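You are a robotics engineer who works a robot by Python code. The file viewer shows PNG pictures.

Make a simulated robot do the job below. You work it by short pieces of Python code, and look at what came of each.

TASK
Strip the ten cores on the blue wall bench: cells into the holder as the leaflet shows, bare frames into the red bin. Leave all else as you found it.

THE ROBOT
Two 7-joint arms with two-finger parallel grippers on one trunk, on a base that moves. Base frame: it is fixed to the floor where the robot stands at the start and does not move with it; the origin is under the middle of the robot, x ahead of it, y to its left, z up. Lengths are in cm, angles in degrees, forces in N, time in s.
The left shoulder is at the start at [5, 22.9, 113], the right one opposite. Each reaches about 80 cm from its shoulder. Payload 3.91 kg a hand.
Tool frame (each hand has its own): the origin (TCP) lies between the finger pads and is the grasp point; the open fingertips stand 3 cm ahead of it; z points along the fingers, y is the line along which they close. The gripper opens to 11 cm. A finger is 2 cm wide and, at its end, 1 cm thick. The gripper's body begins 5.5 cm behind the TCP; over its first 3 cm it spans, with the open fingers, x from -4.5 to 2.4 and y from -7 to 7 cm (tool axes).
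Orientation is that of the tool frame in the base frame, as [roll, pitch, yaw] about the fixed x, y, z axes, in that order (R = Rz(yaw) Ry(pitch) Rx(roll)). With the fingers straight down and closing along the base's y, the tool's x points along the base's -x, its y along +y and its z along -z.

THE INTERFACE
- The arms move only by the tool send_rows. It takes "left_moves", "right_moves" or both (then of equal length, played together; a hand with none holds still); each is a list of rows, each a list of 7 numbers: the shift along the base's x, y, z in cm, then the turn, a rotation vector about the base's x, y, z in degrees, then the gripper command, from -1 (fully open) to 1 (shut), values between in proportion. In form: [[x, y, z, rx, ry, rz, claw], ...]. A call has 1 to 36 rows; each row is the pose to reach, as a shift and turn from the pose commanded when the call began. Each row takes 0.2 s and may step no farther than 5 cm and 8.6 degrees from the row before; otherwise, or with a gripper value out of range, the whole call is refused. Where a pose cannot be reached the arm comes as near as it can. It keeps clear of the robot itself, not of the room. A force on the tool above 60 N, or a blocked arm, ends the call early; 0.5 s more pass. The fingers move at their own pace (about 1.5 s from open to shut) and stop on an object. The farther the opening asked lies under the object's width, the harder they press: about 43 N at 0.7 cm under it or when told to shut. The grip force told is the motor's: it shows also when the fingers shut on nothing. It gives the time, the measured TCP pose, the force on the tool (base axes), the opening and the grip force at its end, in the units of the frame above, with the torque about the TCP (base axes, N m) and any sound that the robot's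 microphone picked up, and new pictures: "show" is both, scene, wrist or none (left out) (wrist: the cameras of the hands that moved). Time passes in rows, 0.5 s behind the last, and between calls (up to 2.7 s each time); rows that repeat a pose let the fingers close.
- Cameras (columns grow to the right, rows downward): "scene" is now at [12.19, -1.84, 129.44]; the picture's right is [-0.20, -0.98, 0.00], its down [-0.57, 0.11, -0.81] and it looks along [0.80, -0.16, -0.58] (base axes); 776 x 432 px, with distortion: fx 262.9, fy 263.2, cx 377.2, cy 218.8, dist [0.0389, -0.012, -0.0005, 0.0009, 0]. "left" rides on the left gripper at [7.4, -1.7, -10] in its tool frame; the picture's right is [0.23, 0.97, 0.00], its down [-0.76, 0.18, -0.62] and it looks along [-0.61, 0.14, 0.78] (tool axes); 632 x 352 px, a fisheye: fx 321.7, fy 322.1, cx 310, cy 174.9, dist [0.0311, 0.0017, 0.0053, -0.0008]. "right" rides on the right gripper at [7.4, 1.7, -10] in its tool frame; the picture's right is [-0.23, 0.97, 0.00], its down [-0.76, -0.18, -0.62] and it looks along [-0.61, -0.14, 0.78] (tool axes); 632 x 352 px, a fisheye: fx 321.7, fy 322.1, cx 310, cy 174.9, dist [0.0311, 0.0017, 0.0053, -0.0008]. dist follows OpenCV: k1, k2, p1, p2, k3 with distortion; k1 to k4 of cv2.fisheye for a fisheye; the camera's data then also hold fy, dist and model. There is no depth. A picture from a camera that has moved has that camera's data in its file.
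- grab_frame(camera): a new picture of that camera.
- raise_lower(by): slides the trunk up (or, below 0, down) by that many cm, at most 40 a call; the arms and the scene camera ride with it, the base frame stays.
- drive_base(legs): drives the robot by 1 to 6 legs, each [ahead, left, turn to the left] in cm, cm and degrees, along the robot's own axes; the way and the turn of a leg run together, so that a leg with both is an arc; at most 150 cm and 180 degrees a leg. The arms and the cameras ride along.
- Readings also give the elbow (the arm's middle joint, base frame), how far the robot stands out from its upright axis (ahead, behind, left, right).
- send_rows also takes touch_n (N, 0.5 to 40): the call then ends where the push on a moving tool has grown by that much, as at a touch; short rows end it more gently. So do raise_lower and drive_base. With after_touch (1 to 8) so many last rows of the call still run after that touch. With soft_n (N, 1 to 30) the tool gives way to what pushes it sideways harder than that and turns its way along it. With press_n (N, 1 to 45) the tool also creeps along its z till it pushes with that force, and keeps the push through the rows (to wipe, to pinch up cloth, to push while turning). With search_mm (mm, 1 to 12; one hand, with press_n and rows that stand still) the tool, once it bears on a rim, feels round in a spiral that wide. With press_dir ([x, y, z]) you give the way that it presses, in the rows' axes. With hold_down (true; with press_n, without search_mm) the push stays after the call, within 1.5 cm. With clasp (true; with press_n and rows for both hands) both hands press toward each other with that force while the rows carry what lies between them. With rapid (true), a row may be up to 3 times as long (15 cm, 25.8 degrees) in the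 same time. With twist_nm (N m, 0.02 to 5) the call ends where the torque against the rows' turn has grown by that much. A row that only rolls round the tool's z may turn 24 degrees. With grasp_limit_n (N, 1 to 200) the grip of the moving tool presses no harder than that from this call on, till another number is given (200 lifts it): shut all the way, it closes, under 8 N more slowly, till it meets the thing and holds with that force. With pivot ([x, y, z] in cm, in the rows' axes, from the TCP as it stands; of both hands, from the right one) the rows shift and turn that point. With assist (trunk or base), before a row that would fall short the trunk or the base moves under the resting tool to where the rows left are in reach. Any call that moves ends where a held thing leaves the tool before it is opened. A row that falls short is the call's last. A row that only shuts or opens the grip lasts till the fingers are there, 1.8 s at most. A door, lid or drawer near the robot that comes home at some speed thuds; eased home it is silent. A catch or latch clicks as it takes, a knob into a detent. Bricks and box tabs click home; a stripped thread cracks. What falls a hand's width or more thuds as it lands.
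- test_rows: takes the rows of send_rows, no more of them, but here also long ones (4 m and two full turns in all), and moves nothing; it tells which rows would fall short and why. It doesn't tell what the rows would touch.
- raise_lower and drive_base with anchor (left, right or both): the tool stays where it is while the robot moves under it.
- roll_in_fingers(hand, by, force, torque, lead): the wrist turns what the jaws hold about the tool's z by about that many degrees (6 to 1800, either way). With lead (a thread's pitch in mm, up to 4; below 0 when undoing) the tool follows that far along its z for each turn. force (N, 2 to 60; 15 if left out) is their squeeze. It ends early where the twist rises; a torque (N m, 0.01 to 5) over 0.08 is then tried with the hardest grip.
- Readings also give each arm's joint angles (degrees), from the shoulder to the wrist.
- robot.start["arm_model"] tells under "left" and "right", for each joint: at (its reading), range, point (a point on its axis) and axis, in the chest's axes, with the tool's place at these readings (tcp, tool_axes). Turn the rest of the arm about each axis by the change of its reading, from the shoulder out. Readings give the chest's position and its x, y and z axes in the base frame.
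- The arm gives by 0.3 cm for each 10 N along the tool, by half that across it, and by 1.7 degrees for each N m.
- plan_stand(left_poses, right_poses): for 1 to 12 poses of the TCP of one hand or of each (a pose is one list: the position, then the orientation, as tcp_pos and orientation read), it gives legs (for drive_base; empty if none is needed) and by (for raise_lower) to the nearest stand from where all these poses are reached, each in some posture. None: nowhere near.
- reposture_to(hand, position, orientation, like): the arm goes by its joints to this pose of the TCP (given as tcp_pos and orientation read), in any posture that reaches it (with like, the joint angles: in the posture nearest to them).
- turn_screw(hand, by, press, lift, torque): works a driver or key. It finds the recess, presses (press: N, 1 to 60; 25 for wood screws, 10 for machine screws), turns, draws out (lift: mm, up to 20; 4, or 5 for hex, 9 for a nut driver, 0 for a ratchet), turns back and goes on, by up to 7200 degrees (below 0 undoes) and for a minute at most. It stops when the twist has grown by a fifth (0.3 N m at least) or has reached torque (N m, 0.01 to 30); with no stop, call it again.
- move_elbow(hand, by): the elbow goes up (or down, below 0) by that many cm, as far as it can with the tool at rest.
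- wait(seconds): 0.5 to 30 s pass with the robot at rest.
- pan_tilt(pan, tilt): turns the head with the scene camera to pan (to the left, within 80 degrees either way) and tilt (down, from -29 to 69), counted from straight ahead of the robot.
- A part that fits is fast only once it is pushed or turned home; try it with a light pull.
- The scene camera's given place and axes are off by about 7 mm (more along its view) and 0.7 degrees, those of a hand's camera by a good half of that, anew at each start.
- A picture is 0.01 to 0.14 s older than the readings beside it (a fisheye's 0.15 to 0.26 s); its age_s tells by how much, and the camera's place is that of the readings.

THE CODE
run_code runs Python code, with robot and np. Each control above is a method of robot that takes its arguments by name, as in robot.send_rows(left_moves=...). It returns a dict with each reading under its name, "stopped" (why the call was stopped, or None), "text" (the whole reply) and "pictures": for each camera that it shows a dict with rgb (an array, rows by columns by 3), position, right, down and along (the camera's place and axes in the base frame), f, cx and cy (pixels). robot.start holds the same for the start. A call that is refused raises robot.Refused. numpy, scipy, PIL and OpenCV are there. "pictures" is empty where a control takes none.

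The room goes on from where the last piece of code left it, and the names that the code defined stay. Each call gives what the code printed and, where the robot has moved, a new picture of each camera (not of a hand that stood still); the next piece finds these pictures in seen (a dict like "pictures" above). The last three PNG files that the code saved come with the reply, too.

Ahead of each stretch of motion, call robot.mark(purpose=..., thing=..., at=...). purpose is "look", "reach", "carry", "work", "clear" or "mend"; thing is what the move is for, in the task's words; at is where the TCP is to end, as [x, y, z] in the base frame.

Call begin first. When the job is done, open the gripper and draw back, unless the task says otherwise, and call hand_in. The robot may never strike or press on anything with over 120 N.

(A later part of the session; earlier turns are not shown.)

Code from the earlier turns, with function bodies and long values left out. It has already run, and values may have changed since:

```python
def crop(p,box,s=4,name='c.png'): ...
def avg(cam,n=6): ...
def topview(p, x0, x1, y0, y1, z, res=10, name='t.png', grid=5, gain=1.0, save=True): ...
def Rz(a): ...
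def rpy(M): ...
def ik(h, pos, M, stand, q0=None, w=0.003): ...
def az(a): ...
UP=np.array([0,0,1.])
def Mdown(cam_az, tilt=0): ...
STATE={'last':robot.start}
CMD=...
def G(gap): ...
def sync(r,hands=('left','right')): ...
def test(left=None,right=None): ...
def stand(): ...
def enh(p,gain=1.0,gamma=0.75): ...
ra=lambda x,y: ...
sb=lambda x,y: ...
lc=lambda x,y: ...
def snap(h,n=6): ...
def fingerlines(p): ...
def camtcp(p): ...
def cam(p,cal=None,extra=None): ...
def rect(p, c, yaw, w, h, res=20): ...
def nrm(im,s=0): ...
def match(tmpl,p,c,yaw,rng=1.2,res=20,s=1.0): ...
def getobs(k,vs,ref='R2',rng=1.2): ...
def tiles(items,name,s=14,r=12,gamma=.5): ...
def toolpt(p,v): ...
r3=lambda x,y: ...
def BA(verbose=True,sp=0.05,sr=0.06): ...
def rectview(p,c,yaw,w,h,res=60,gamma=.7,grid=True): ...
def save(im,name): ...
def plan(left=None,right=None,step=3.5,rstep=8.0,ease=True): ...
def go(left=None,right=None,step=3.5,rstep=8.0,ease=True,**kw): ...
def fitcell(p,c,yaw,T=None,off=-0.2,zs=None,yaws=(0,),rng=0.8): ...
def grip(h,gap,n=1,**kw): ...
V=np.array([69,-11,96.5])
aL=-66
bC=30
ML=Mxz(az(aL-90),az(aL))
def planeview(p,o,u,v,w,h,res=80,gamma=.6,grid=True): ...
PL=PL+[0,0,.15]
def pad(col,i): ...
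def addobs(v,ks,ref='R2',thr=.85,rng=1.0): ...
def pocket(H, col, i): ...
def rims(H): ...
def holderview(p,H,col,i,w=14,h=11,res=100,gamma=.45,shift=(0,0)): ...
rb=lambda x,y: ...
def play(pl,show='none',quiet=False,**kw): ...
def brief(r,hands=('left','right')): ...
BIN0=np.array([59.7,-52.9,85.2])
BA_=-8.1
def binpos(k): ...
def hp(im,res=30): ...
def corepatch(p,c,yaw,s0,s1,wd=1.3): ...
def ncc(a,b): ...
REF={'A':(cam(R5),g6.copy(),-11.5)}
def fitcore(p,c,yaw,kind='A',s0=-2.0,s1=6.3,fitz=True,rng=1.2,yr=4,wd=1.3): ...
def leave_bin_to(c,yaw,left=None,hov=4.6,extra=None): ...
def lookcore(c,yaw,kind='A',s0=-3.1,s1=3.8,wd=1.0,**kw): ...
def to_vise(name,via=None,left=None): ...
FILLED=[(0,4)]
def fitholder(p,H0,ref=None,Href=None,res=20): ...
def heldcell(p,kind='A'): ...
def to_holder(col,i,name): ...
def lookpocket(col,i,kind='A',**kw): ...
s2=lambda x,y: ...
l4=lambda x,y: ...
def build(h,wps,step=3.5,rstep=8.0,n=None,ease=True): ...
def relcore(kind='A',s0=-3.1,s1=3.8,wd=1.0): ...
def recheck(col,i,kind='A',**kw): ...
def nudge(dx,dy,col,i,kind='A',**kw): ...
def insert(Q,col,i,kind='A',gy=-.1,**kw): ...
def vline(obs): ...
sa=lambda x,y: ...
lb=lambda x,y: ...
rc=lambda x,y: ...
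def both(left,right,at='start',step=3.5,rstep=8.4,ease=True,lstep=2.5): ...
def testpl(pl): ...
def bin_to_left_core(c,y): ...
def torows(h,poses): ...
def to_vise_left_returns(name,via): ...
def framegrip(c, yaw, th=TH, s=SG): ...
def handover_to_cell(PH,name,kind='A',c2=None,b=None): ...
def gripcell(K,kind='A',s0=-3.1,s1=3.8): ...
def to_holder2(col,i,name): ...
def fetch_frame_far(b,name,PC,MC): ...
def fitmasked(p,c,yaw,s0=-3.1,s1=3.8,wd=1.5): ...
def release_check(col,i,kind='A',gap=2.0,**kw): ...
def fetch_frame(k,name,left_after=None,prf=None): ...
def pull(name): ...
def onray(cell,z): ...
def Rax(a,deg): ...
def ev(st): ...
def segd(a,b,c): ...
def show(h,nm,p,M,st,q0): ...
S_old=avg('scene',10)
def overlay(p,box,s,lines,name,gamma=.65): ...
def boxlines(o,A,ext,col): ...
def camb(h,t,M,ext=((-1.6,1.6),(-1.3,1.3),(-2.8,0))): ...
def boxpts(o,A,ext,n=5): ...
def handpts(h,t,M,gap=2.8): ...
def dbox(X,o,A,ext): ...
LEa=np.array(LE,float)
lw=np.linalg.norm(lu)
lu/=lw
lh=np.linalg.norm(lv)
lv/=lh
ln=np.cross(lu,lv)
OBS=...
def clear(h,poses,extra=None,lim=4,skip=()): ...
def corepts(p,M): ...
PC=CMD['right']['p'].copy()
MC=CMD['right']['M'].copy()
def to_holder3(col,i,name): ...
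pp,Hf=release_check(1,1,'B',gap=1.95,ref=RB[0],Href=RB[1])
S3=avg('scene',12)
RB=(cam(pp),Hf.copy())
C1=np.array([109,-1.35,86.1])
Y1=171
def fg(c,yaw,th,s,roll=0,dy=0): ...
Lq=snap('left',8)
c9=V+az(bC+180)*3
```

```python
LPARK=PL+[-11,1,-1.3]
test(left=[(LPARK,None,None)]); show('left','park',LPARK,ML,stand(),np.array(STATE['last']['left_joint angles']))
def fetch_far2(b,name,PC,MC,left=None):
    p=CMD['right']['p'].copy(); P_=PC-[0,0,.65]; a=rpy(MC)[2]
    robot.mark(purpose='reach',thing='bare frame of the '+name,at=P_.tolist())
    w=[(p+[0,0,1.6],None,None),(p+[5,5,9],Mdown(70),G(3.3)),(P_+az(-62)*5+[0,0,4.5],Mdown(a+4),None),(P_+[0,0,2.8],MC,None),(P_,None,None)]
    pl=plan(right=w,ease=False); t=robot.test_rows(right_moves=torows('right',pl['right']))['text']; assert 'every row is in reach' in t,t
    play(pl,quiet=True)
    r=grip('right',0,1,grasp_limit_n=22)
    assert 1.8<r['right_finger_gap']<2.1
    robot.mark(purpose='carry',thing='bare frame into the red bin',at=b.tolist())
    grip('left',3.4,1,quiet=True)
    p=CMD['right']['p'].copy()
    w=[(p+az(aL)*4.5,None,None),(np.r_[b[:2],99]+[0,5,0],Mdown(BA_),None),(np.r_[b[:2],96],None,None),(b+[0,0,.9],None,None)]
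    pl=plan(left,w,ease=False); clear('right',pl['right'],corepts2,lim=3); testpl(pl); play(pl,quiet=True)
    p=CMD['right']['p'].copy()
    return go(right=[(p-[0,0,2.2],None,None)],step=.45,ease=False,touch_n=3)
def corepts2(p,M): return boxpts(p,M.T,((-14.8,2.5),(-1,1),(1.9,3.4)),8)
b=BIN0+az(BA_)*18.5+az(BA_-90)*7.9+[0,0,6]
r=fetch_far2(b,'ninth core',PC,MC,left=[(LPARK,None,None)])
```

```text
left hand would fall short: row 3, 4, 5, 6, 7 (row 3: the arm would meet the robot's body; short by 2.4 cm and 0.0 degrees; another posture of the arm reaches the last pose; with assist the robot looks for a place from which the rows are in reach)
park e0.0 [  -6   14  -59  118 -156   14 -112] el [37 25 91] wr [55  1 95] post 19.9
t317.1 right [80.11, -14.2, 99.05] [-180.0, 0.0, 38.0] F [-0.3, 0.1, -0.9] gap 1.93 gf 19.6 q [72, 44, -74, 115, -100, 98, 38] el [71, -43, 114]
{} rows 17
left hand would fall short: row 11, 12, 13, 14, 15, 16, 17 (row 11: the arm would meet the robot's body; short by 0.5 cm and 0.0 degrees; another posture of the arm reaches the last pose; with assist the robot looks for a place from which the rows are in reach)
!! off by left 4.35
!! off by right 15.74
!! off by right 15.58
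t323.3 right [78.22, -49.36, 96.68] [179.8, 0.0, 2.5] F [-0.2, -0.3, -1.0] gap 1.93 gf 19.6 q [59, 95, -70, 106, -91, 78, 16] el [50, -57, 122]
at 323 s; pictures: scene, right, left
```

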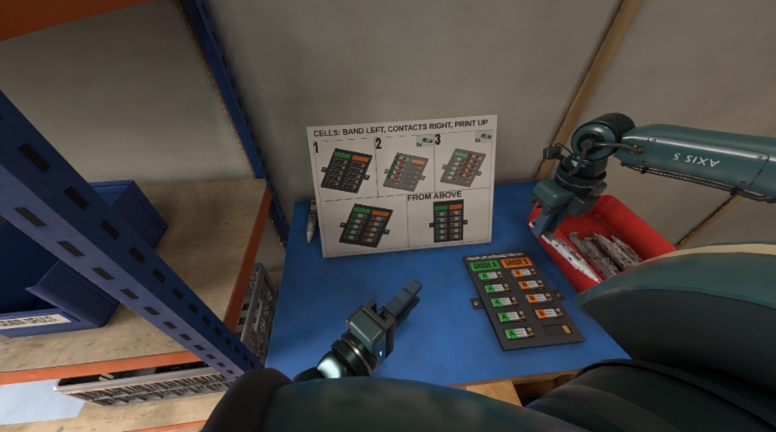

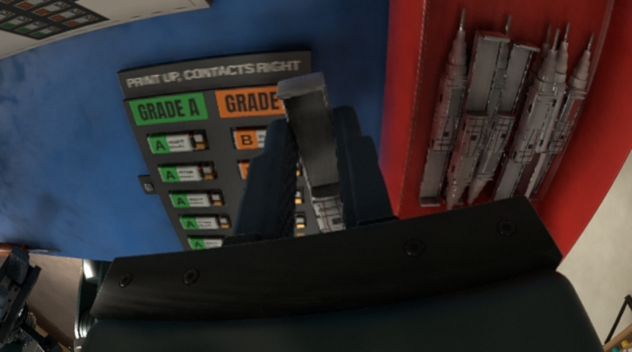

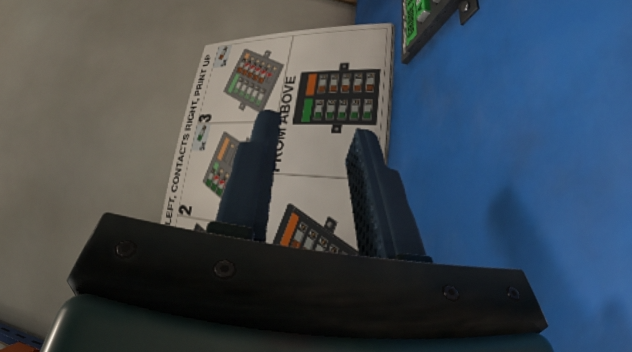

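```python
print(STATE['last']['text'])
gL,gR=CMD['left']['g'],CMD['right']['g']; sync(STATE['last']); print(CMD['left']['p'],CMD['right']['p'],gL,gR)
Rb=snap('right',6); save(topview(cam(enh(Rb)),58,86,-75,-50,87.8,res=36,grid=2,save=False),'a.png')
print(b)
```

```text
time_s: 323.3
left_tcp_pos: [69.02, -15.26, 95.93]
left_orientation: [-90.1, -0.1, -147.7]
left_wrist_force: [0.8, 0.9, 0.1]
left_wrist_torque: [-0.01, 0.0, 0.02]
left_finger_gap: 3.41
left_gripper_force: 0.0
left_joint angles: [3.6, 12.9, -60.6, 114.2, -162.2, 14.7, -97.7]
left_elbow: [42.04, 25.08, 90.42]
right_tcp_pos: [78.22, -49.36, 96.68]
right_orientation: [179.8, 0.0, 2.5]
right_wrist_force: [-0.2, -0.3, -1.0]
right_wrist_torque: [-0.03, -0.02, 0.0]
right_finger_gap: 1.93
right_gripper_force: 19.6
right_joint angles: [58.8, 95.2, -70.3, 105.5, -90.7, 78.3, 16.1]
right_elbow: [49.75, -56.58, 121.97]
right joints allow a turn about the tool's z of: [150.0, -180.0]
trunk travel left (down, up): [-42.9, 7.4]
robot x, y, heading: [37.97, -3.83, 7.9]
stands out: [43.7, 29.5, 34.6, 59.2]
chest position: [38.04, -3.81, 120.83]
chest axes: [[0.9909, 0.1346, -0.0001], [-0.1346, 0.9909, 0.0001], [0.0001, -0.0001, 1.0]]
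head pan, tilt: [-22.0, 44.1]
[ 69.02 -15.26  95.93] [ 78.22 -49.36  96.68] 0.38181818181818183 1.0
[ 76.9  -63.33  91.2 ]
at 323 s; pictures: a.png
```

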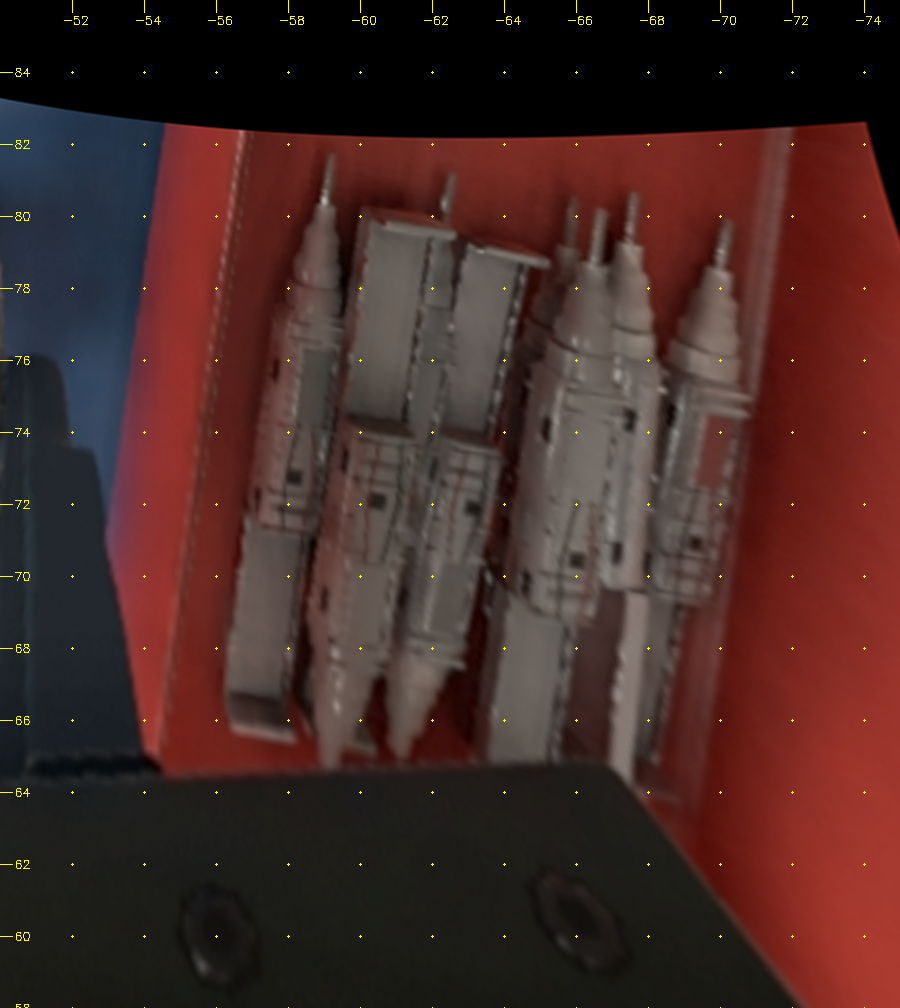

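```python
def safe(pl):
    n=len(next(iter(pl.values()))); k=int(np.ceil(n/36))
    t=robot.test_rows(**{h+'_moves':torows(h,v[::-1][::k][::-1]) for h,v in pl.items()})['text']
    assert 'every row is in reach' in t and 'fall short' not in t,t
    return pl
b=np.array([76.9,-62.5,91.2])
robot.mark(purpose='carry',thing='bare frame into the red bin',at=b.tolist())
p=CMD['right']['p'].copy()
w=[([77.8,-53.5,97.6],Mdown(-2),None),([77.1,-61,97.2],Mdown(BA_),None),(np.r_[b[:2],95],None,None),(b+[0,0,.9],None,None)]
pl=safe(plan(right=w,ease=False)); clear('right',pl['right'],corepts2,lim=3); r=play(pl,quiet=True)
assert np.linalg.norm(np.array(r['right_tcp_pos'])-b-[0,0,.9])<.6
p=CMD['right']['p'].copy()
r=go(right=[(p-[0,0,2.2],None,None)],step=.45,ease=False,touch_n=3)
```

```text
{'fing-binleft': (2.3, 2), 'core-binleft': (1.6, 0)} rows 6
STOP: stopped in row 4 (right hand): the force on the tool changed by as much as was asked; the commanded pose now l
t326.1 right [76.95, -62.5, 91.42] [-179.7, 0.0, -8.2] F [0.2, -0.2, 1.5] gap 1.93 gf 20.6 q [57, 95, -81, 80, -83, 68, 0] el [50, -57, 122]
at 326 s; pictures: scene, right
```

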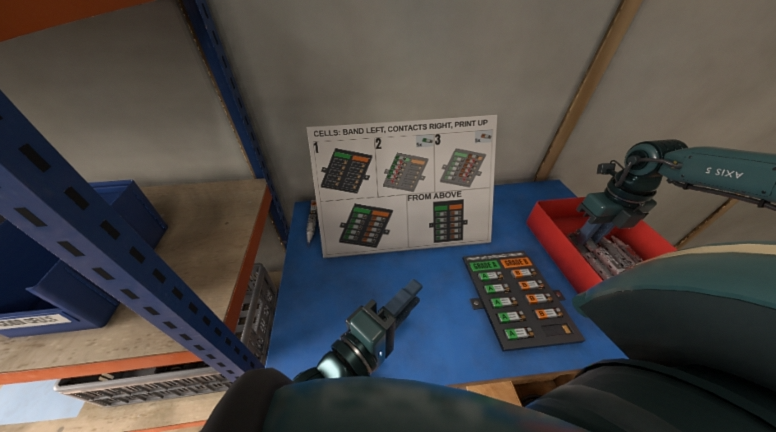

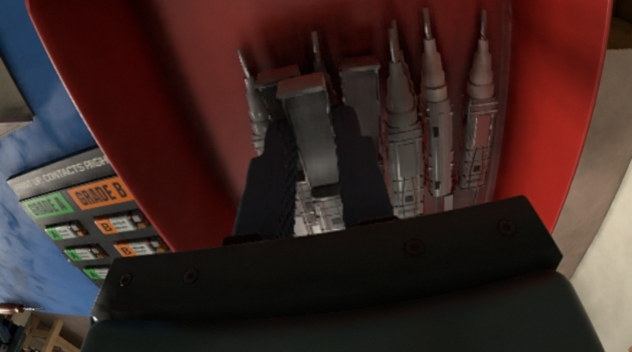

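```python
def seg3(X,a,b):
    s=np.clip((X-a)@(b-a)/((b-a)@(b-a)),0,1); return np.linalg.norm(a+s[:,None]*(b-a)-X,axis=1)
def armcheck(pl,every=2,qr=None,ql=None):
    st=stand(); qr=np.array(STATE['last']['right_joint angles']) if qr is None else qr; ql=np.array(STATE['last']['left_joint angles']) if ql is None else ql
    n=len(next(iter(pl.values()))); cl=CMD['left']; cr=CMD['right']
    for i in range(n):
        pr=pl['right'][i] if 'right' in pl else (cr['p'],cr['M'],cr['g']); pl_=pl['left'][i] if 'left' in pl else (cl['p'],cl['M'],cl['g'])
        qr,e,a=ik('right',pr[0],pr[1],st,qr); ql,el,b_=ik('left',pl_[0],pl_[1],st,ql)
        XL=np.vstack(list(handpts('left',pl_[0],pl_[1],3.4).values())); XR=np.vstack(list(handpts('right',pr[0],pr[1],2.8).values()))
        d1=min(seg3(XL,a[3],a[5]).min()-5,seg3(XL,a[1],a[3]).min()-6.3); d2=np.min(np.linalg.norm(XL[::2,None]-XR[None,::2],axis=2))
        F=np.linspace(a[3],a[5],12); d3=seg3(F,b_[3],b_[5]).min()-10; d4=dbox(F,*OBS['leaflet']).min()-5; d5=dbox(F,*OBS['post']).min()-5
        if i%every==0 or i==n-1 or e>.2: print(i,np.round(pr[0]),np.round(qr).astype(int),'e%.1f %.1f'%(e,el),'el',np.round(a[3]).astype(int),'arm-Lhand %.1f hands %.1f fore-fore %.1f leaf %.1f post %.1f'%(d1,d2,d3,d4,d5))
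    return qr,ql
PG,MG=fg(C1,Y1,57,9.2,3,-7); PRE=PG+az(Y1-7)*3.5+[0,0,2.2]; print(PG,PRE,rpy(MG))
p=CMD['right']['p'].copy(); CMD['right']['g']
w=[(np.r_[p[:2],97.5],None,G(2.8)),([79,-45,100],Mdown(-8,-8),None),([82.5,-20,100],Mdown(-10,-28),None),([87,-1,95.5],Mdown(-14,-48),None),(PRE+az(Y1-7)*2.5+[0,0,1.5],MG,None),(PRE,None,None)]
pl=plan(right=w); clear('right',pl['right'],lim=3.5); testpl(pl); qr,ql=armcheck(pl)
```

```text
[97.52  0.86 87.23] [94.15  1.83 89.43] [174.5  -56.88 -11.39]
{'fing-binleft': (3.1, 3), 'fing-leaflet': (1.3, 23), 'wrist-post': (1.4, 22), 'body-deck': (2.6, 22), 'fing-bench': (1.9, 26), 'fing-foot': (2.4, 26)} rows 27
every row is in reach
0 [ 77. -63.  93.] [ 58  97 -79  82 -83  70   0] e0.0 0.0 el [ 49 -57 122] arm-Lhand 21.2 hands 38.8 fore-fore 53.5 leaf 20.8 post 68.5
2 [ 77. -61.  98.] [ 61 100 -74  87 -85  77   4] e0.0 0.0 el [ 48 -57 123] arm-Lhand 21.2 hands 37.7 fore-fore 54.0 leaf 21.4 post 68.3
4 [ 78. -54.  99.] [ 62 101 -72 101 -88  75  17] e0.0 0.0 el [ 47 -57 123] arm-Lhand 21.2 hands 31.3 fore-fore 51.0 leaf 18.5 post 63.2
6 [ 79. -47. 100.] [ 63  98 -70 113 -93  76  31] e0.0 0.0 el [ 48 -57 123] arm-Lhand 21.2 hands 25.1 fore-fore 45.8 leaf 17.4 post 56.3
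8 [ 80. -41. 100.] [  64   93  -69  122 -100   77   47] e0.0 0.0 el [ 51 -56 121] arm-Lhand 21.2 hands 19.1 fore-fore 39.7 leaf 18.3 post 49.2
10 [ 81. -34. 100.] [  64   84  -69  129 -110   80   63] e0.0 0.0 el [ 55 -55 119] arm-Lhand 19.9 hands 13.5 fore-fore 33.5 leaf 19.7 post 42.0
12 [ 82. -27. 100.] [  65   71  -70  132 -120   88   77] e0.0 0.0 el [ 61 -53 116] arm-Lhand 15.8 hands 9.5 fore-fore 27.5 leaf 20.9 post 34.8
14 [ 82. -20. 100.] [  67   56  -73  131 -130   96   88] e0.0 0.0 el [ 67 -48 114] arm-Lhand 13.0 hands 6.7 fore-fore 22.0 leaf 22.0 post 27.6
16 [ 84. -13.  98.] [  67   41  -79  125 -142  102   96] e0.0 0.0 el [ 71 -41 111] arm-Lhand 8.8 hands 6.3 fore-fore 16.1 leaf 18.7 post 20.4
18 [86. -7. 97.] [  67   26  -85  115 -152  105  101] e0.0 0.0 el [ 74 -34 110] arm-Lhand 5.8 hands 6.6 fore-fore 11.4 leaf 16.6 post 13.2
20 [87. -1. 95.] [  67   13  -90  101 -160  104  104] e0.0 0.0 el [ 75 -27 109] arm-Lhand 3.9 hands 8.3 fore-fore 8.9 leaf 16.3 post 6.2
22 [92.  2. 91.] [  70    3 -102   80 -162   96  109] e0.0 0.0 el [ 75 -21 110] arm-Lhand 3.8 hands 9.2 fore-fore 8.8 leaf 15.7 post 2.3
24 [94.  2. 90.] [  69    3 -103   75 -162   91  108] e0.0 0.0 el [ 75 -21 110] arm-Lhand 4.3 hands 10.3 fore-fore 10.0 leaf 13.6 post 3.9
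26 [94.  2. 89.] [  69    3 -103   75 -162   91  108] e0.0 0.0 el [ 75 -21 110] arm-Lhand 4.3 hands 10.4 fore-fore 10.1 leaf 13.5 post 4.0
at 326 s; pictures: scene
```

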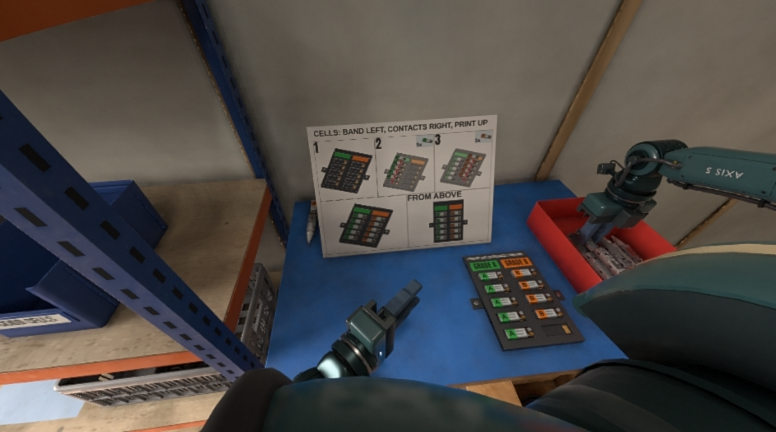

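```python
PRE=np.array([94.3,1.6,89.5]); MPRE=fg(C1,Y1,56,9.2,2,-3)[1]
w=[(np.r_[p[:2],97.5],None,G(2.8)),([79.5,-45,100],Mdown(-8,-8),None),([84,-20,100],Mdown(-5,-26),None),([88.8,-2.5,96.5],Mdown(-5,-43),None),([91.6,1.5,92.5],Mdown(-8,-51),None),(PRE,MPRE,None)]
pl=plan(right=w); clear('right',pl['right'],lim=3.9); testpl(pl); qr,ql=armcheck(pl)
S4=avg('scene',10); S4['hand']='scene'
L=boxlines(np.zeros(3),np.eye(3),((70,73.8),(14.1,18.5),(80,125)),(255,255,0))+[([[72,15,93.5],[82,13.5,93.5],[113,9.2,93.5]],(0,255,0))]
overlay(S4,(0,60,400,400),3,L,'a.png');
```

```text
{'fing-binleft': (3.0, 3), 'fing-leaflet': (0.5, 21), 'fing-foot': (2.3, 26), 'fing-bench': (2.0, 26), 'body-deck': (3.8, 25), 'motor-bench': (3.8, 25)} rows 27
every row is in reach
0 [ 77. -63.  93.] [ 58  97 -79  82 -83  70   0] e0.0 0.0 el [ 49 -57 122] arm-Lhand 21.2 hands 38.8 fore-fore 53.5 leaf 20.8 post 68.5
2 [ 77. -61.  98.] [ 61 100 -74  87 -85  77   3] e0.0 0.0 el [ 48 -57 123] arm-Lhand 21.2 hands 37.8 fore-fore 54.0 leaf 21.5 post 68.4
4 [ 78. -55.  99.] [ 62 100 -72 100 -88  76  17] e0.0 0.0 el [ 47 -57 123] arm-Lhand 21.2 hands 31.6 fore-fore 51.2 leaf 18.4 post 63.5
6 [ 79. -48. 100.] [ 63  98 -70 111 -93  76  30] e0.0 0.0 el [ 49 -57 123] arm-Lhand 21.2 hands 25.6 fore-fore 46.3 leaf 17.0 post 56.7
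8 [ 80. -41. 100.] [ 64  92 -69 120 -99  77  44] e0.0 0.0 el [ 51 -56 121] arm-Lhand 21.2 hands 19.8 fore-fore 40.6 leaf 17.6 post 49.9
10 [ 81. -34. 100.] [  65   84  -69  126 -107   80   58] e0.0 0.0 el [ 55 -55 119] arm-Lhand 20.9 hands 14.5 fore-fore 34.8 leaf 18.5 post 43.1
12 [ 83. -28. 100.] [  66   72  -70  129 -116   85   69] e0.0 0.0 el [ 61 -53 117] arm-Lhand 17.0 hands 10.8 fore-fore 29.4 leaf 19.4 post 36.3
14 [ 84. -21. 100.] [  67   59  -72  128 -125   91   79] e0.0 0.0 el [ 66 -49 115] arm-Lhand 14.2 hands 8.1 fore-fore 24.4 leaf 20.2 post 29.5
16 [ 85. -15.  99.] [  67   45  -76  123 -136   95   85] e0.0 0.0 el [ 70 -43 112] arm-Lhand 11.2 hands 7.8 fore-fore 19.4 leaf 19.8 post 22.9
18 [87. -8. 98.] [  67   32  -81  116 -146   96   90] e0.0 0.0 el [ 73 -37 111] arm-Lhand 8.3 hands 8.8 fore-fore 15.0 leaf 17.3 post 16.3
20 [89. -2. 96.] [  67   20  -86  104 -156   96   93] e0.0 0.0 el [ 75 -31 109] arm-Lhand 6.1 hands 9.4 fore-fore 12.0 leaf 16.3 post 10.0
22 [92.  2. 92.] [  69   10  -98   87 -162   90  103] e0.0 0.0 el [ 75 -25 110] arm-Lhand 4.6 hands 8.8 fore-fore 10.1 leaf 15.1 post 5.7
24 [94.  2. 90.] [  70    6 -103   79 -162   88  108] e0.0 0.0 el [ 75 -23 110] arm-Lhand 4.6 hands 9.4 fore-fore 10.3 leaf 13.3 post 5.3
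26 [94.  2. 90.] [  70    6 -103   79 -162   87  108] e0.0 0.0 el [ 75 -23 110] arm-Lhand 4.6 hands 9.4 fore-fore 10.3 leaf 13.2 post 5.3
at 326 s; pictures: scene, a.png
```

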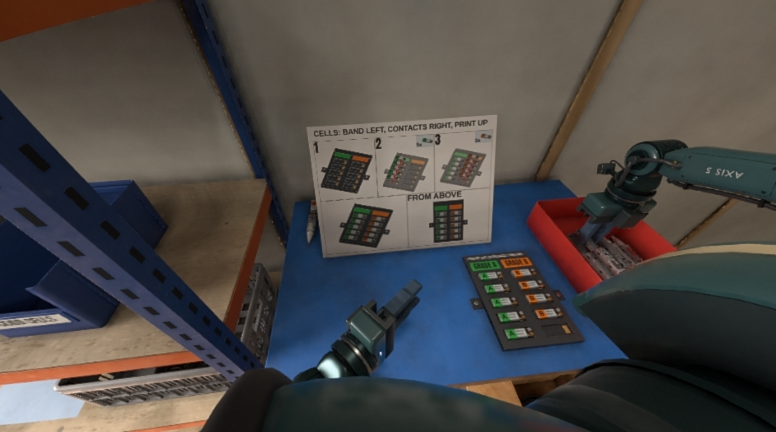

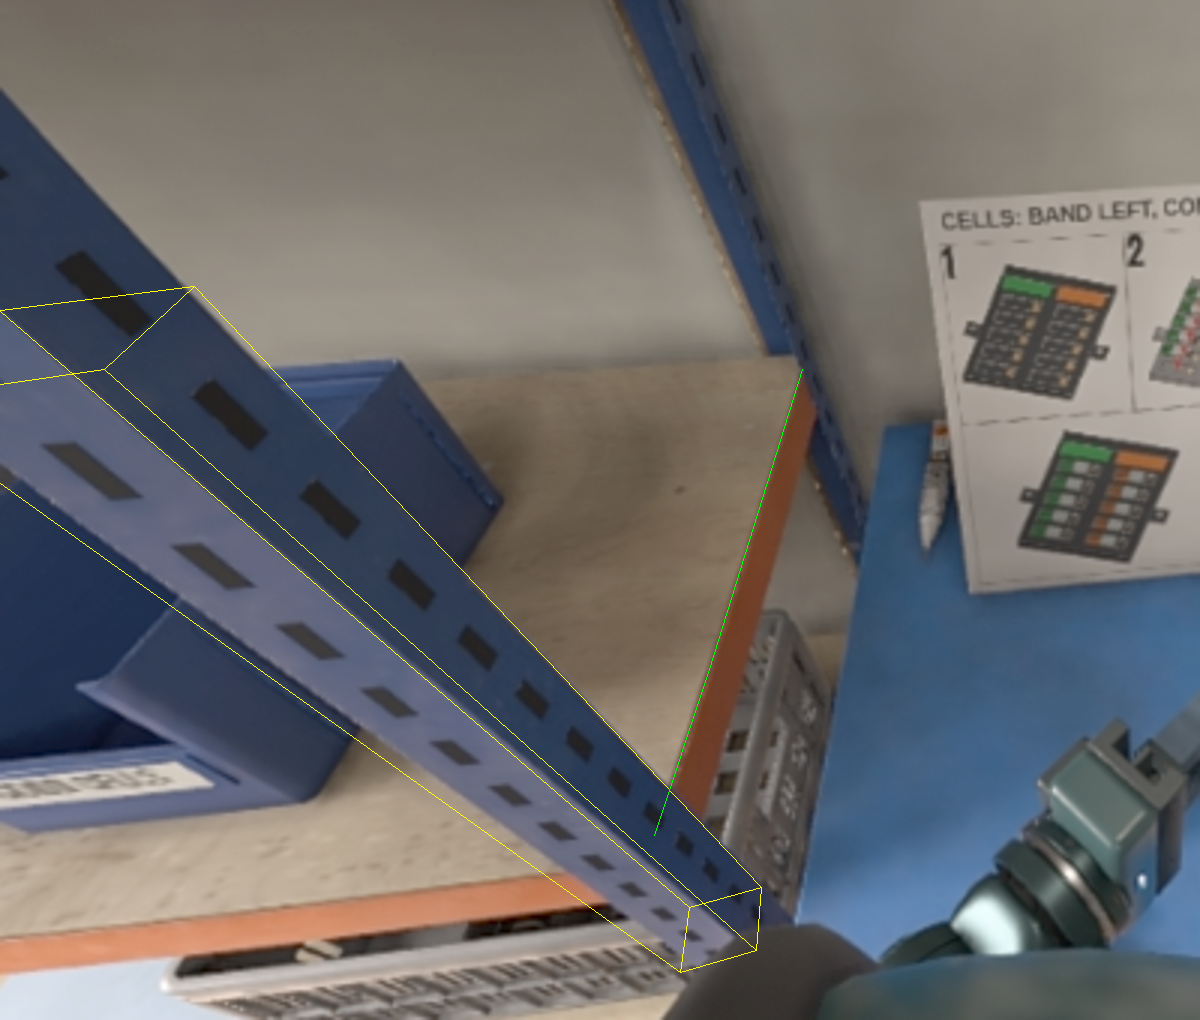

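```python
w=[(np.r_[p[:2],97.5],None,None),([79.5,-45,100],Mdown(-8,-8),None),([84,-20,100],Mdown(-5,-25),None),([87.3,-3,97],Mdown(-4,-40),None),([89.7,1.9,93.8],Mdown(-5,-47),None),(PRE+[0,.15,0],MPRE,None)]
g0=CMD['right']['g']; CMD['right']['g']=G(2.8); pl=safe(plan(right=w)); CMD['right']['g']=g0
clear('right',pl['right'],lim=3.9); qr,ql=armcheck({'right':pl['right']},every=50)
dmin=min(dbox(np.vstack(list(handpts('right',a,M_,2.8).values())),*OBS['leaflet']).min() for a,M_,g in pl['right'])
pmin=min(dbox(np.vstack(list(handpts('right',a,M_,2.8).values())),*OBS['post']).min() for a,M_,g in pl['right']); print(dmin,pmin)
assert dmin>1.1 and pmin>3.5
robot.mark(purpose='clear',thing='bare frame in the red bin',at=[p[0],p[1],97.5])
grip('right',2.8,1,quiet=True)
robot.mark(purpose='reach',thing='tenth core, by its frame',at=PG.tolist())
r=play(pl)
R1=snap('right',8); save(topview(cam(enh(R1,1,.6)),86,112,-8,8,85.7,res=45,grid=1,save=False),'a.png')
```

```text
{'fing-binleft': (3.2, 3), 'fing-leaflet': (1.1, 22), 'fing-foot': (2.4, 26), 'fing-bench': (2.0, 26), 'body-deck': (3.7, 26), 'motor-bench': (3.8, 25)} rows 27
0 [ 77. -63.  93.] [ 58  97 -79  82 -83  70   0] e0.0 0.0 el [ 49 -57 122] arm-Lhand 21.2 hands 38.8 fore-fore 53.6 leaf 20.9 post 68.6
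26 [94.  2. 90.] [  70    5 -103   78 -162   87  108] e0.0 0.0 el [ 75 -23 110] arm-Lhand 4.6 hands 9.5 fore-fore 10.3 leaf 13.2 post 5.1
1.0838186103642347 4.131092521249497
Traceback (most recent call last):
  File "code119", line 6, in <module>
    assert dmin>1.1 and pmin>3.5
           ^^^^^^^^^^^^^^^^^^^^^
AssertionError
at 326 s; pictures: scene
```

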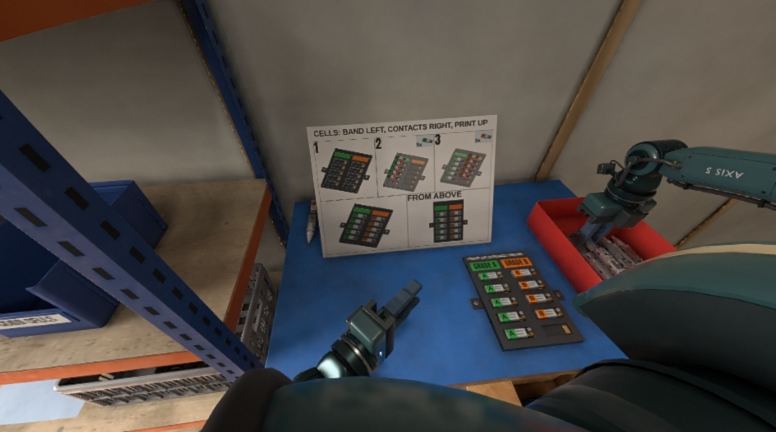

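```python
w=[(np.r_[p[:2],97.5],None,None),([79.5,-45,100],Mdown(-8,-8),None),([84,-20,100],Mdown(-5,-25),None),([86.8,-2,97],Mdown(-3,-39),None),([89.3,2.5,93.8],Mdown(-3,-46),None),([92,2.3,91.5],Mdown(-7,-52),None),(PRE+[0,.15,0],MPRE,None)]
g0=CMD['right']['g']; CMD['right']['g']=G(2.8); pl=safe(plan(right=w)); CMD['right']['g']=g0
clear('right',pl['right'],lim=3.9)
dmin=min(dbox(np.vstack(list(handpts('right',a,M_,2.8).values())),*OBS['leaflet']).min() for a,M_,g in pl['right'])
pmin=min(dbox(np.vstack(list(handpts('right',a,M_,2.8).values())),*OBS['post']).min() for a,M_,g in pl['right']); print(dmin,pmin)
assert dmin>1.3 and pmin>3.5
robot.mark(purpose='clear',thing='bare frame in the red bin',at=[p[0],p[1],97.5])
grip('right',2.8,1,quiet=True)
robot.mark(purpose='reach',thing='tenth core, by its frame',at=PG.tolist())
r=play(pl)
R1=snap('right',8); save(topview(cam(enh(R1,1,.6)),86,112,-8,8,85.7,res=45,grid=1,save=False),'a.png')
```

```text
{'fing-binleft': (3.2, 3), 'fing-leaflet': (1.4, 26), 'fing-bench': (2.0, 26), 'body-deck': (3.7, 26), 'fing-foot': (2.4, 26), 'motor-bench': (3.8, 25)} rows 27
1.385291462748505 4.131092521249497
t332.6 right [94.23, 1.72, 89.48] [177.1, -56.1, -9.5] F [0.6, 0.0, 0.2] gap 2.83 gf 0.0 q [79, 2, -116, 78, -151, 83, 117] el [76, -21, 114]
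at 333 s; pictures: scene, right, a.png
```

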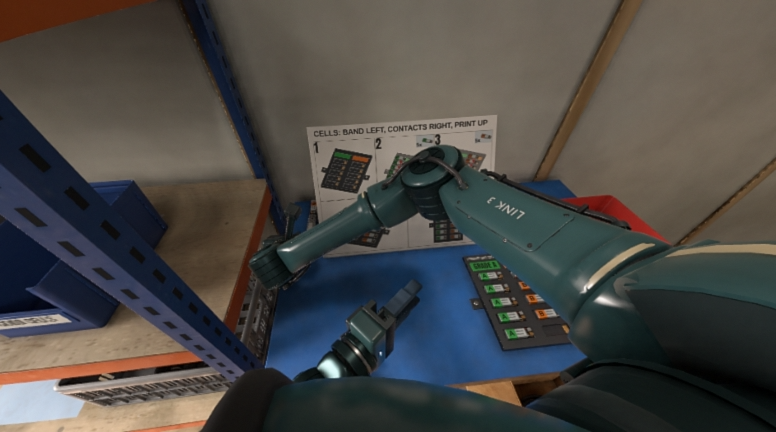

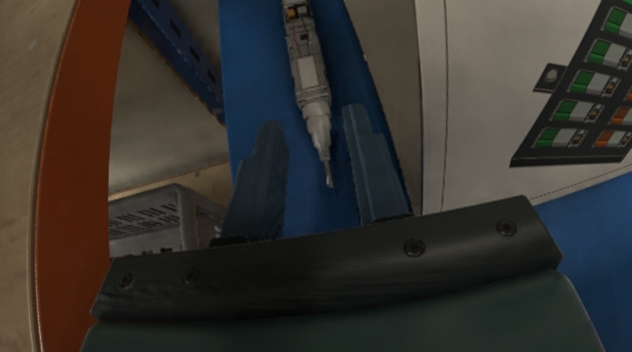

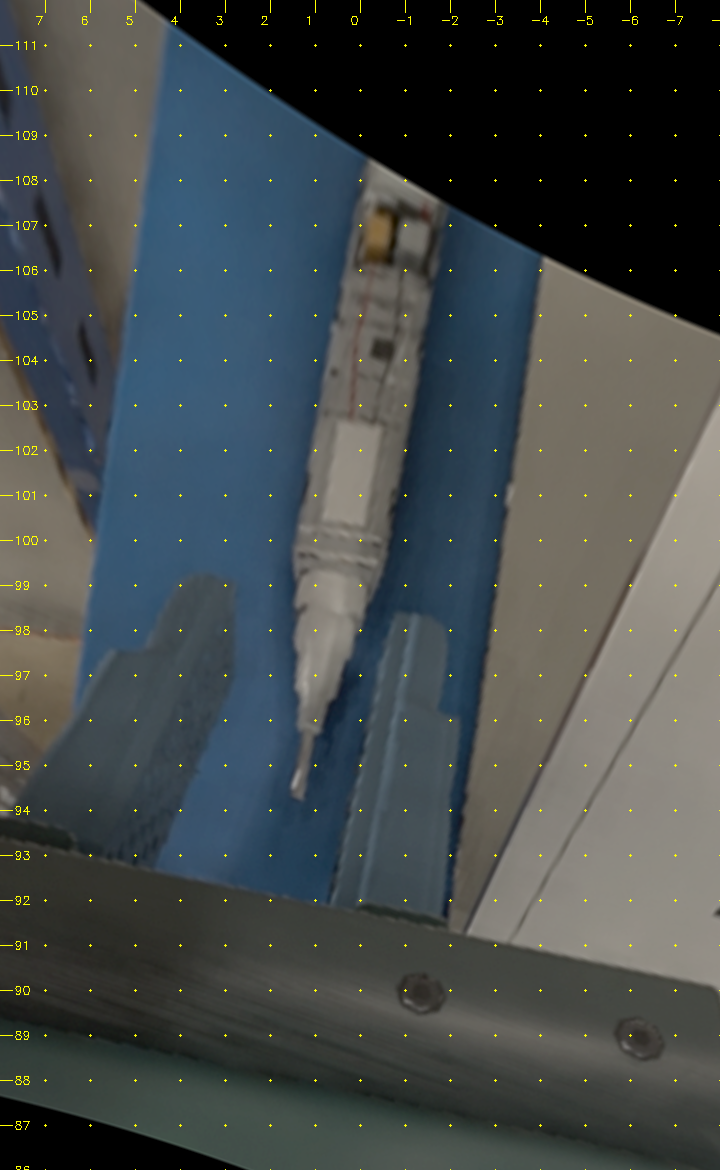

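```python
def ledge(dw,dn): return [LEa[0]+lu*(lw+dw)+lv*s+ln*dn for s in np.linspace(0,lh,40)]
C1=np.array([94.3,1.38,86.1])-az(170.2)*14.6; Y1=170.2; print(C1)
L=[(ledge(.3,-.3),(255,0,0)),(ledge(.3,.4),(255,255,0)),([LEa[0]+lu*s+ln*-.3 for s in np.linspace(20,lw+.3,30)],(255,0,0)),([LEa[0]+lu*(lw+.3)+az(-8)*s+[0,0,.2] for s in np.linspace(0,15,30)],(0,255,255))]
for s in(3.4,8,9,10,14.6): L.append(([C1+az(Y1)*s+az(Y1+90)*k+[0,0,-.45] for k in(-1,1)],(0,255,0)))
for k in(-1,1): L.append(([C1+az(Y1)*s+az(Y1+90)*k+[0,0,-.45] for s in np.linspace(2,10,9)],(0,255,0)))
overlay(R1,(220,0,632,240),4,L,'a.png');
print(camtcp(R1)[0],camtcp(cam(R1))[0],CMD['right']['p'],R1['tcp'])
```

```text
[108.69  -1.11  86.1 ]
[94.13  1.7  89.5 ] [94.13  1.81 89.71] [94.29  1.74 89.5 ] [94.23  1.72 89.48]
at 333 s; pictures: a.png
```

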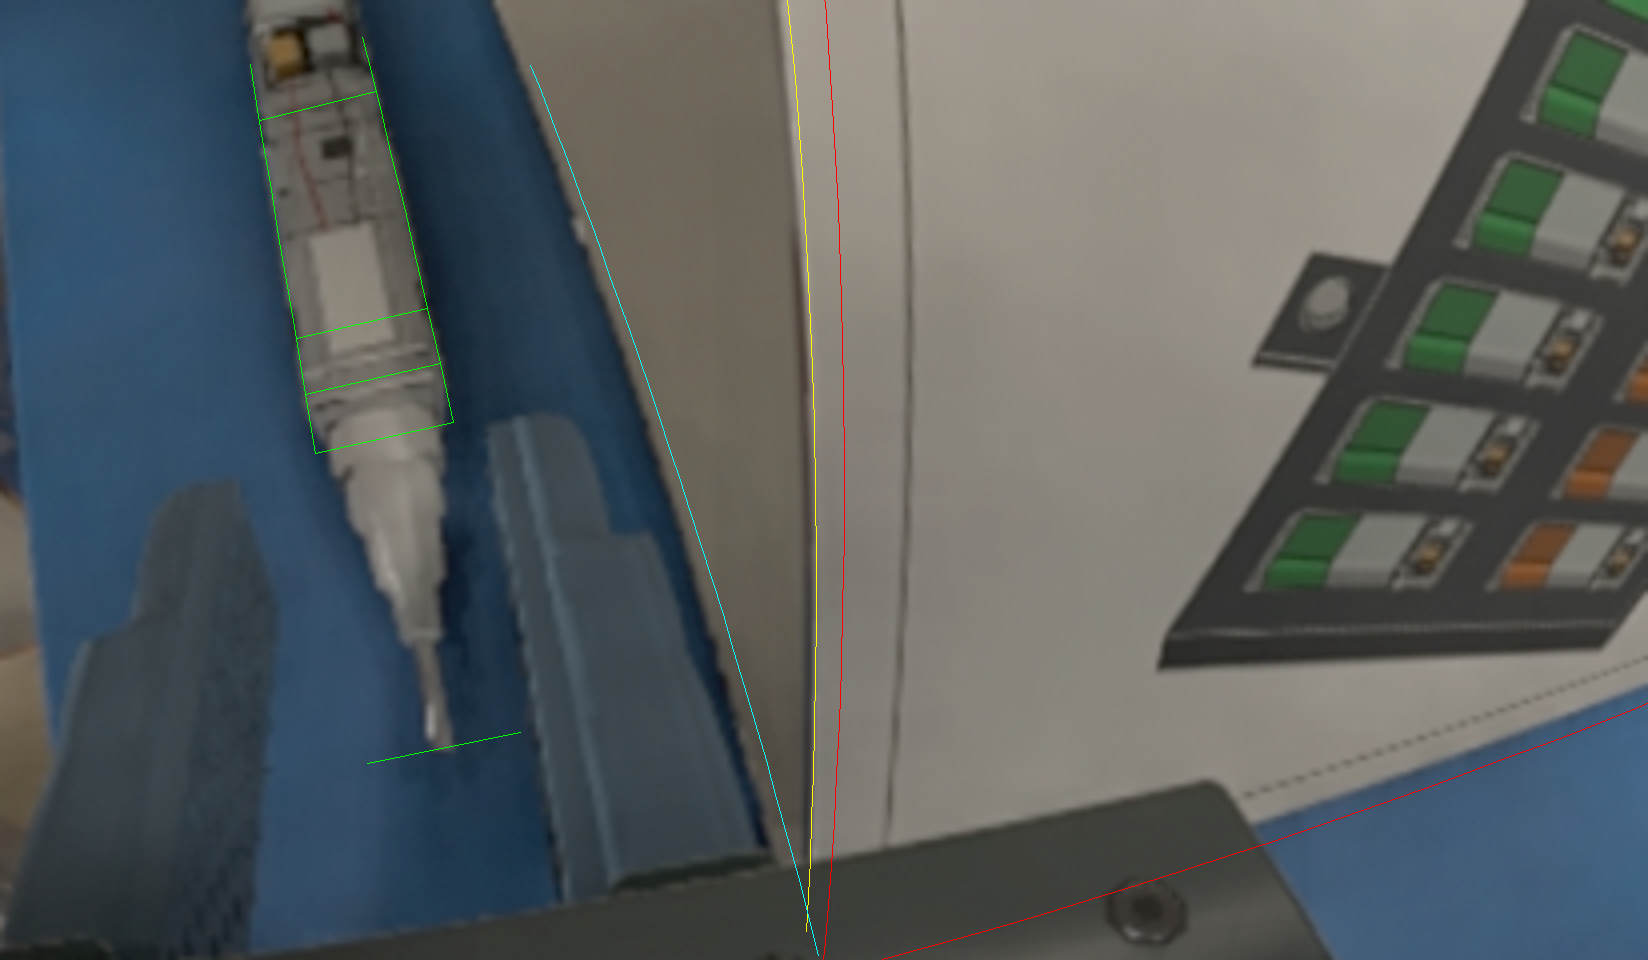

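```python
OBS['leaflet']=(LEa[0],[lu,lv,ln],((0,lw+.6),(0,lh),(0.0,.5))); OBS['foot']=(LEa[0],[lu,az(-8),UP],((0,lw+.6),(0,15),(0,.4)))
for th,s,ro,dy in((57,8.9,3,-5),(58,8.9,2,-6),(59,8.9,2,-5),(57,9.1,2,-5)):
    P_,M_=fg(C1,Y1,th,s,ro,dy); print(th,s,ro,dy,P_,end=' '); clear('right',[(P_+[0,0,.1],M_,G(3))],lim=2.4)
PG,MG=fg(C1,Y1,58,8.9,2,-5.5)
w=[(PG+[-.5,.1,1.3],MG,G(3.0)),(PG+[0,0,.5],None,None),(PG-[0,0,.5],None,None)]
pl=safe(plan(right=w,step=.5,ease=False)); clear('right',pl['right'],lim=3.5); armcheck(pl,every=50);
```

```text
57 8.9 3 -5 [97.51  1.14 87.23] {'body-leaflet': (1.0, 0), 'motor-bench': (1.5, 0), 'fing-leaflet': (1.4, 0), 'fing-foot': (1.0, 0), 'fing-bench': (-0.2, 0)} rows 1
58 8.9 2 -6 [97.48  1.16 87.19] {'body-leaflet': (1.1, 0), 'motor-bench': (1.4, 0), 'fing-leaflet': (1.4, 0), 'fing-foot': (0.9, 0), 'fing-bench': (-0.2, 0)} rows 1
59 8.9 2 -5 [97.44  1.12 87.14] {'body-leaflet': (1.1, 0), 'motor-leaflet': (2.3, 0), 'motor-bench': (1.2, 0), 'fing-leaflet': (1.3, 0), 'fing-foot': (0.9, 0), 'fing-bench': (-0.2, 0)} rows 1
57 9.1 2 -5 [97.3   1.14 87.23] {'body-leaflet': (1.1, 0), 'motor-bench': (1.5, 0), 'fing-leaflet': (1.3, 0), 'fing-foot': (0.9, 0), 'fing-bench': (-0.2, 0)} rows 1
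{'fing-leaflet': (1.0, 1), 'fing-foot': (0.7, 10), 'fing-bench': (-0.8, 10), 'motor-bench': (0.8, 10), 'body-leaflet': (0.8, 10), 'body-deck': (3.3, 5), 'motor-leaflet': (2.3, 10), 'motor-foot': (2.4, 10), 'body-foot': (2.4, 10), 'body-bench': (2.5, 10)} rows 11
0 [95.  2. 89.] [  79    2 -116   78 -151   83  117] e0.0 0.0 el [ 76 -21 114] arm-Lhand 6.2 hands 9.6 fore-fore 10.8 leaf 13.4 post 5.2
10 [97.  1. 87.] [  75   -1 -118   65 -152   79  117] e0.0 0.0 el [ 75 -19 112] arm-Lhand 5.7 hands 11.9 fore-fore 12.0 leaf 10.0 post 6.7
at 333 s; pictures: scene
```

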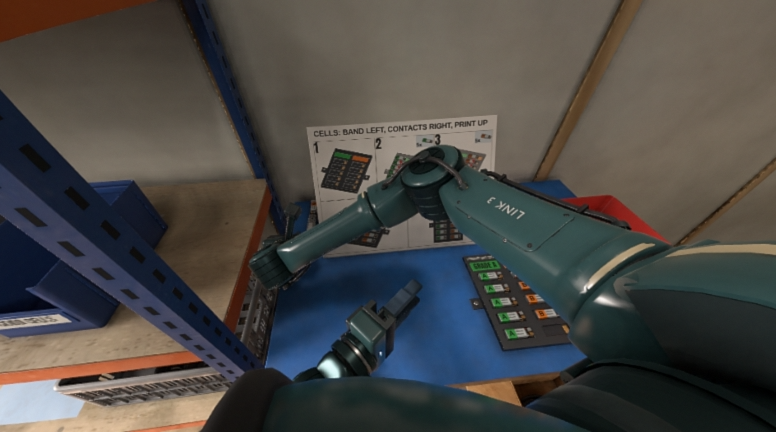

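```python
w=[(PG+[-.5,.1,1.4],MG,G(3.0)),(PG+[0,0,.65],None,None),(PG-[0,0,.35],None,None)]
pl=safe(plan(right=w,step=.5,ease=False)); r=play(pl,touch_n=3)
R1b=snap('right',8); t,M=R1b['tcp'],R1b['M']; print(t,PG,t+3*M[:,2])
L=[(ledge(.6,0),(255,0,0))]
for s in(3.4,8,9,10,14.6): L.append(([C1+az(Y1)*s+az(Y1+90)*k+[0,0,-.45] for k in(-1,1)],(0,255,0)))
for k in(-1,1): L.append(([C1+az(Y1)*s+az(Y1+90)*k+[0,0,-.45] for s in np.linspace(2,10,9)],(0,255,0)))
overlay(R1b,(200,0,560,240),4,L,'a.png');
```

```text
STOP: stopped in row 11 (right hand): the force on the tool changed by as much as was asked; the commanded pose now 
t335.3 right [97.44, 1.19, 87.5] [176.9, -57.7, -12.4] F [0.1, -0.5, 0.3] gap 2.93 gf 0.0 q [76, -1, -117, 66, -152, 79, 116] el [75, -20, 113]
[97.44  1.19 87.5 ] [97.48  1.13 87.19] [99.88  0.49 85.9 ]
at 335 s; pictures: scene, right, a.png
```

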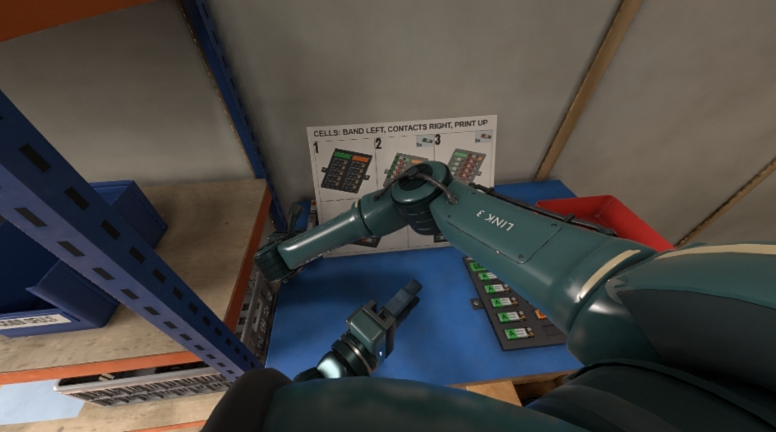

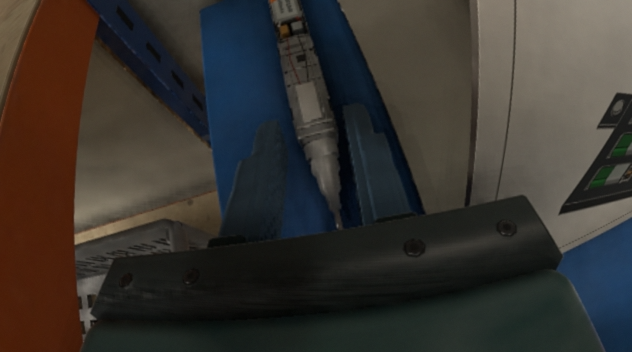

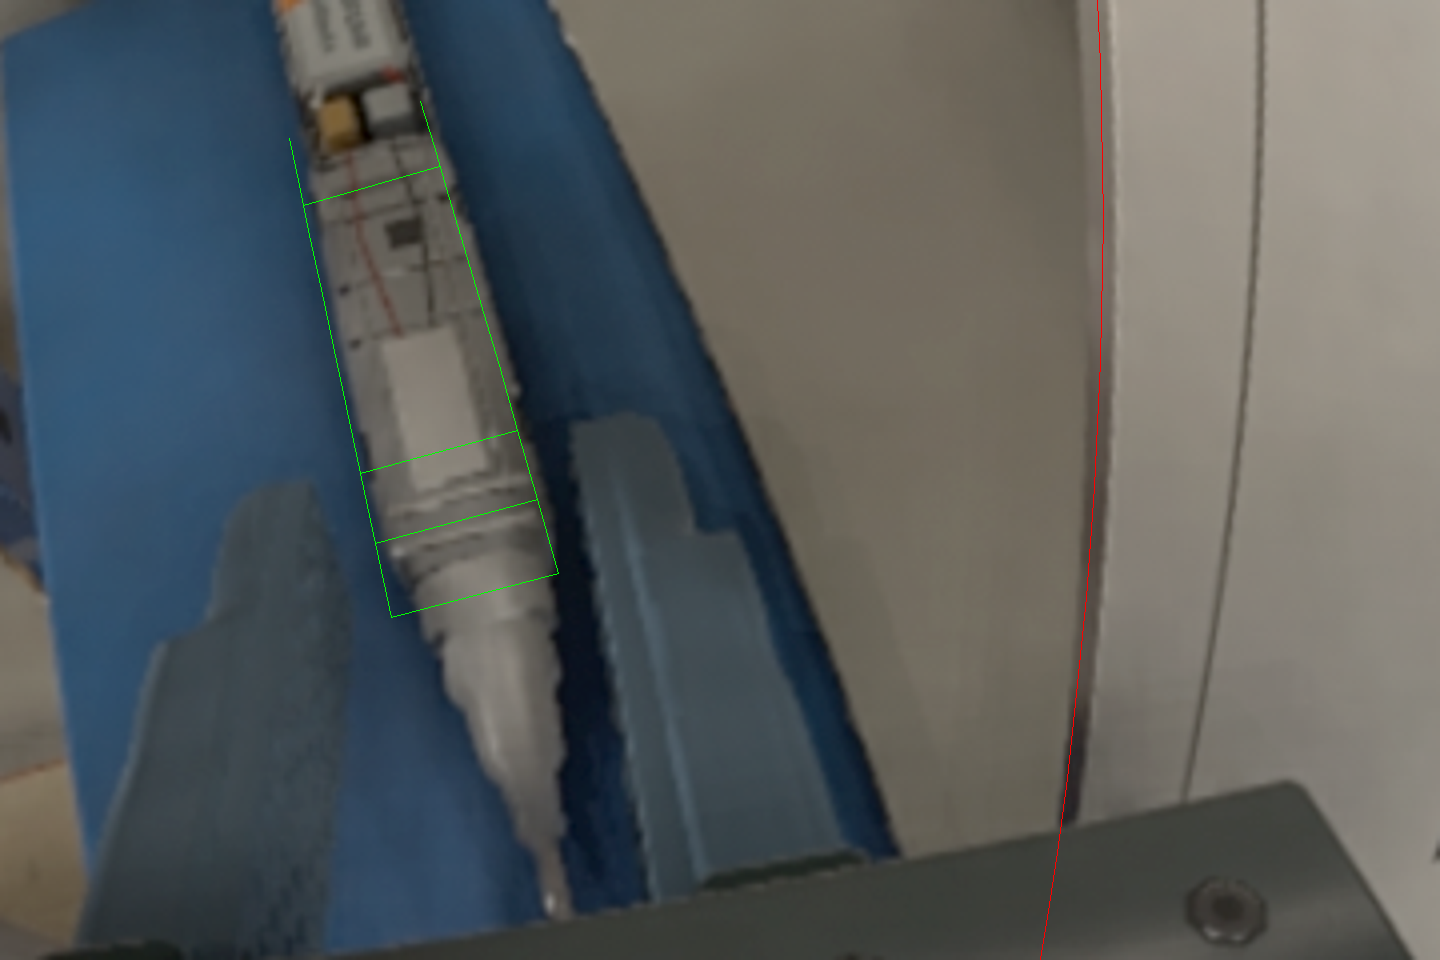

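```python
c=CMD['right']; pn=c['p']-az(Y1)*.45+az(Y1+90)*.08+[0,0,.04]
clear('right',[(pn,c['M'],G(2.9))],lim=2)
r=play({'right':[(pn,c['M'].copy(),c['g']),(pn,c['M'].copy(),1.0)]},grasp_limit_n=30)
R1c=snap('right',8); save(topview(cam(enh(R1c,1,.6)),90,112,-7,6,85.7,res=50,grid=1,save=False),'a.png')
```

```text
{'body-leaflet': (0.8, 0), 'motor-bench': (1.6, 0), 'fing-leaflet': (1.5, 0), 'fing-foot': (1.1, 0), 'fing-bench': (0.1, 0)} rows 1
t336.1 right [97.79, 1.14, 87.56] [176.9, -57.7, -12.5] F [-1.2, -0.6, 0.1] gap 1.91 gf 27.0 q [76, -1, -117, 66, -152, 78, 116] el [75, -20, 113]
at 336 s; pictures: scene, right, a.png
```

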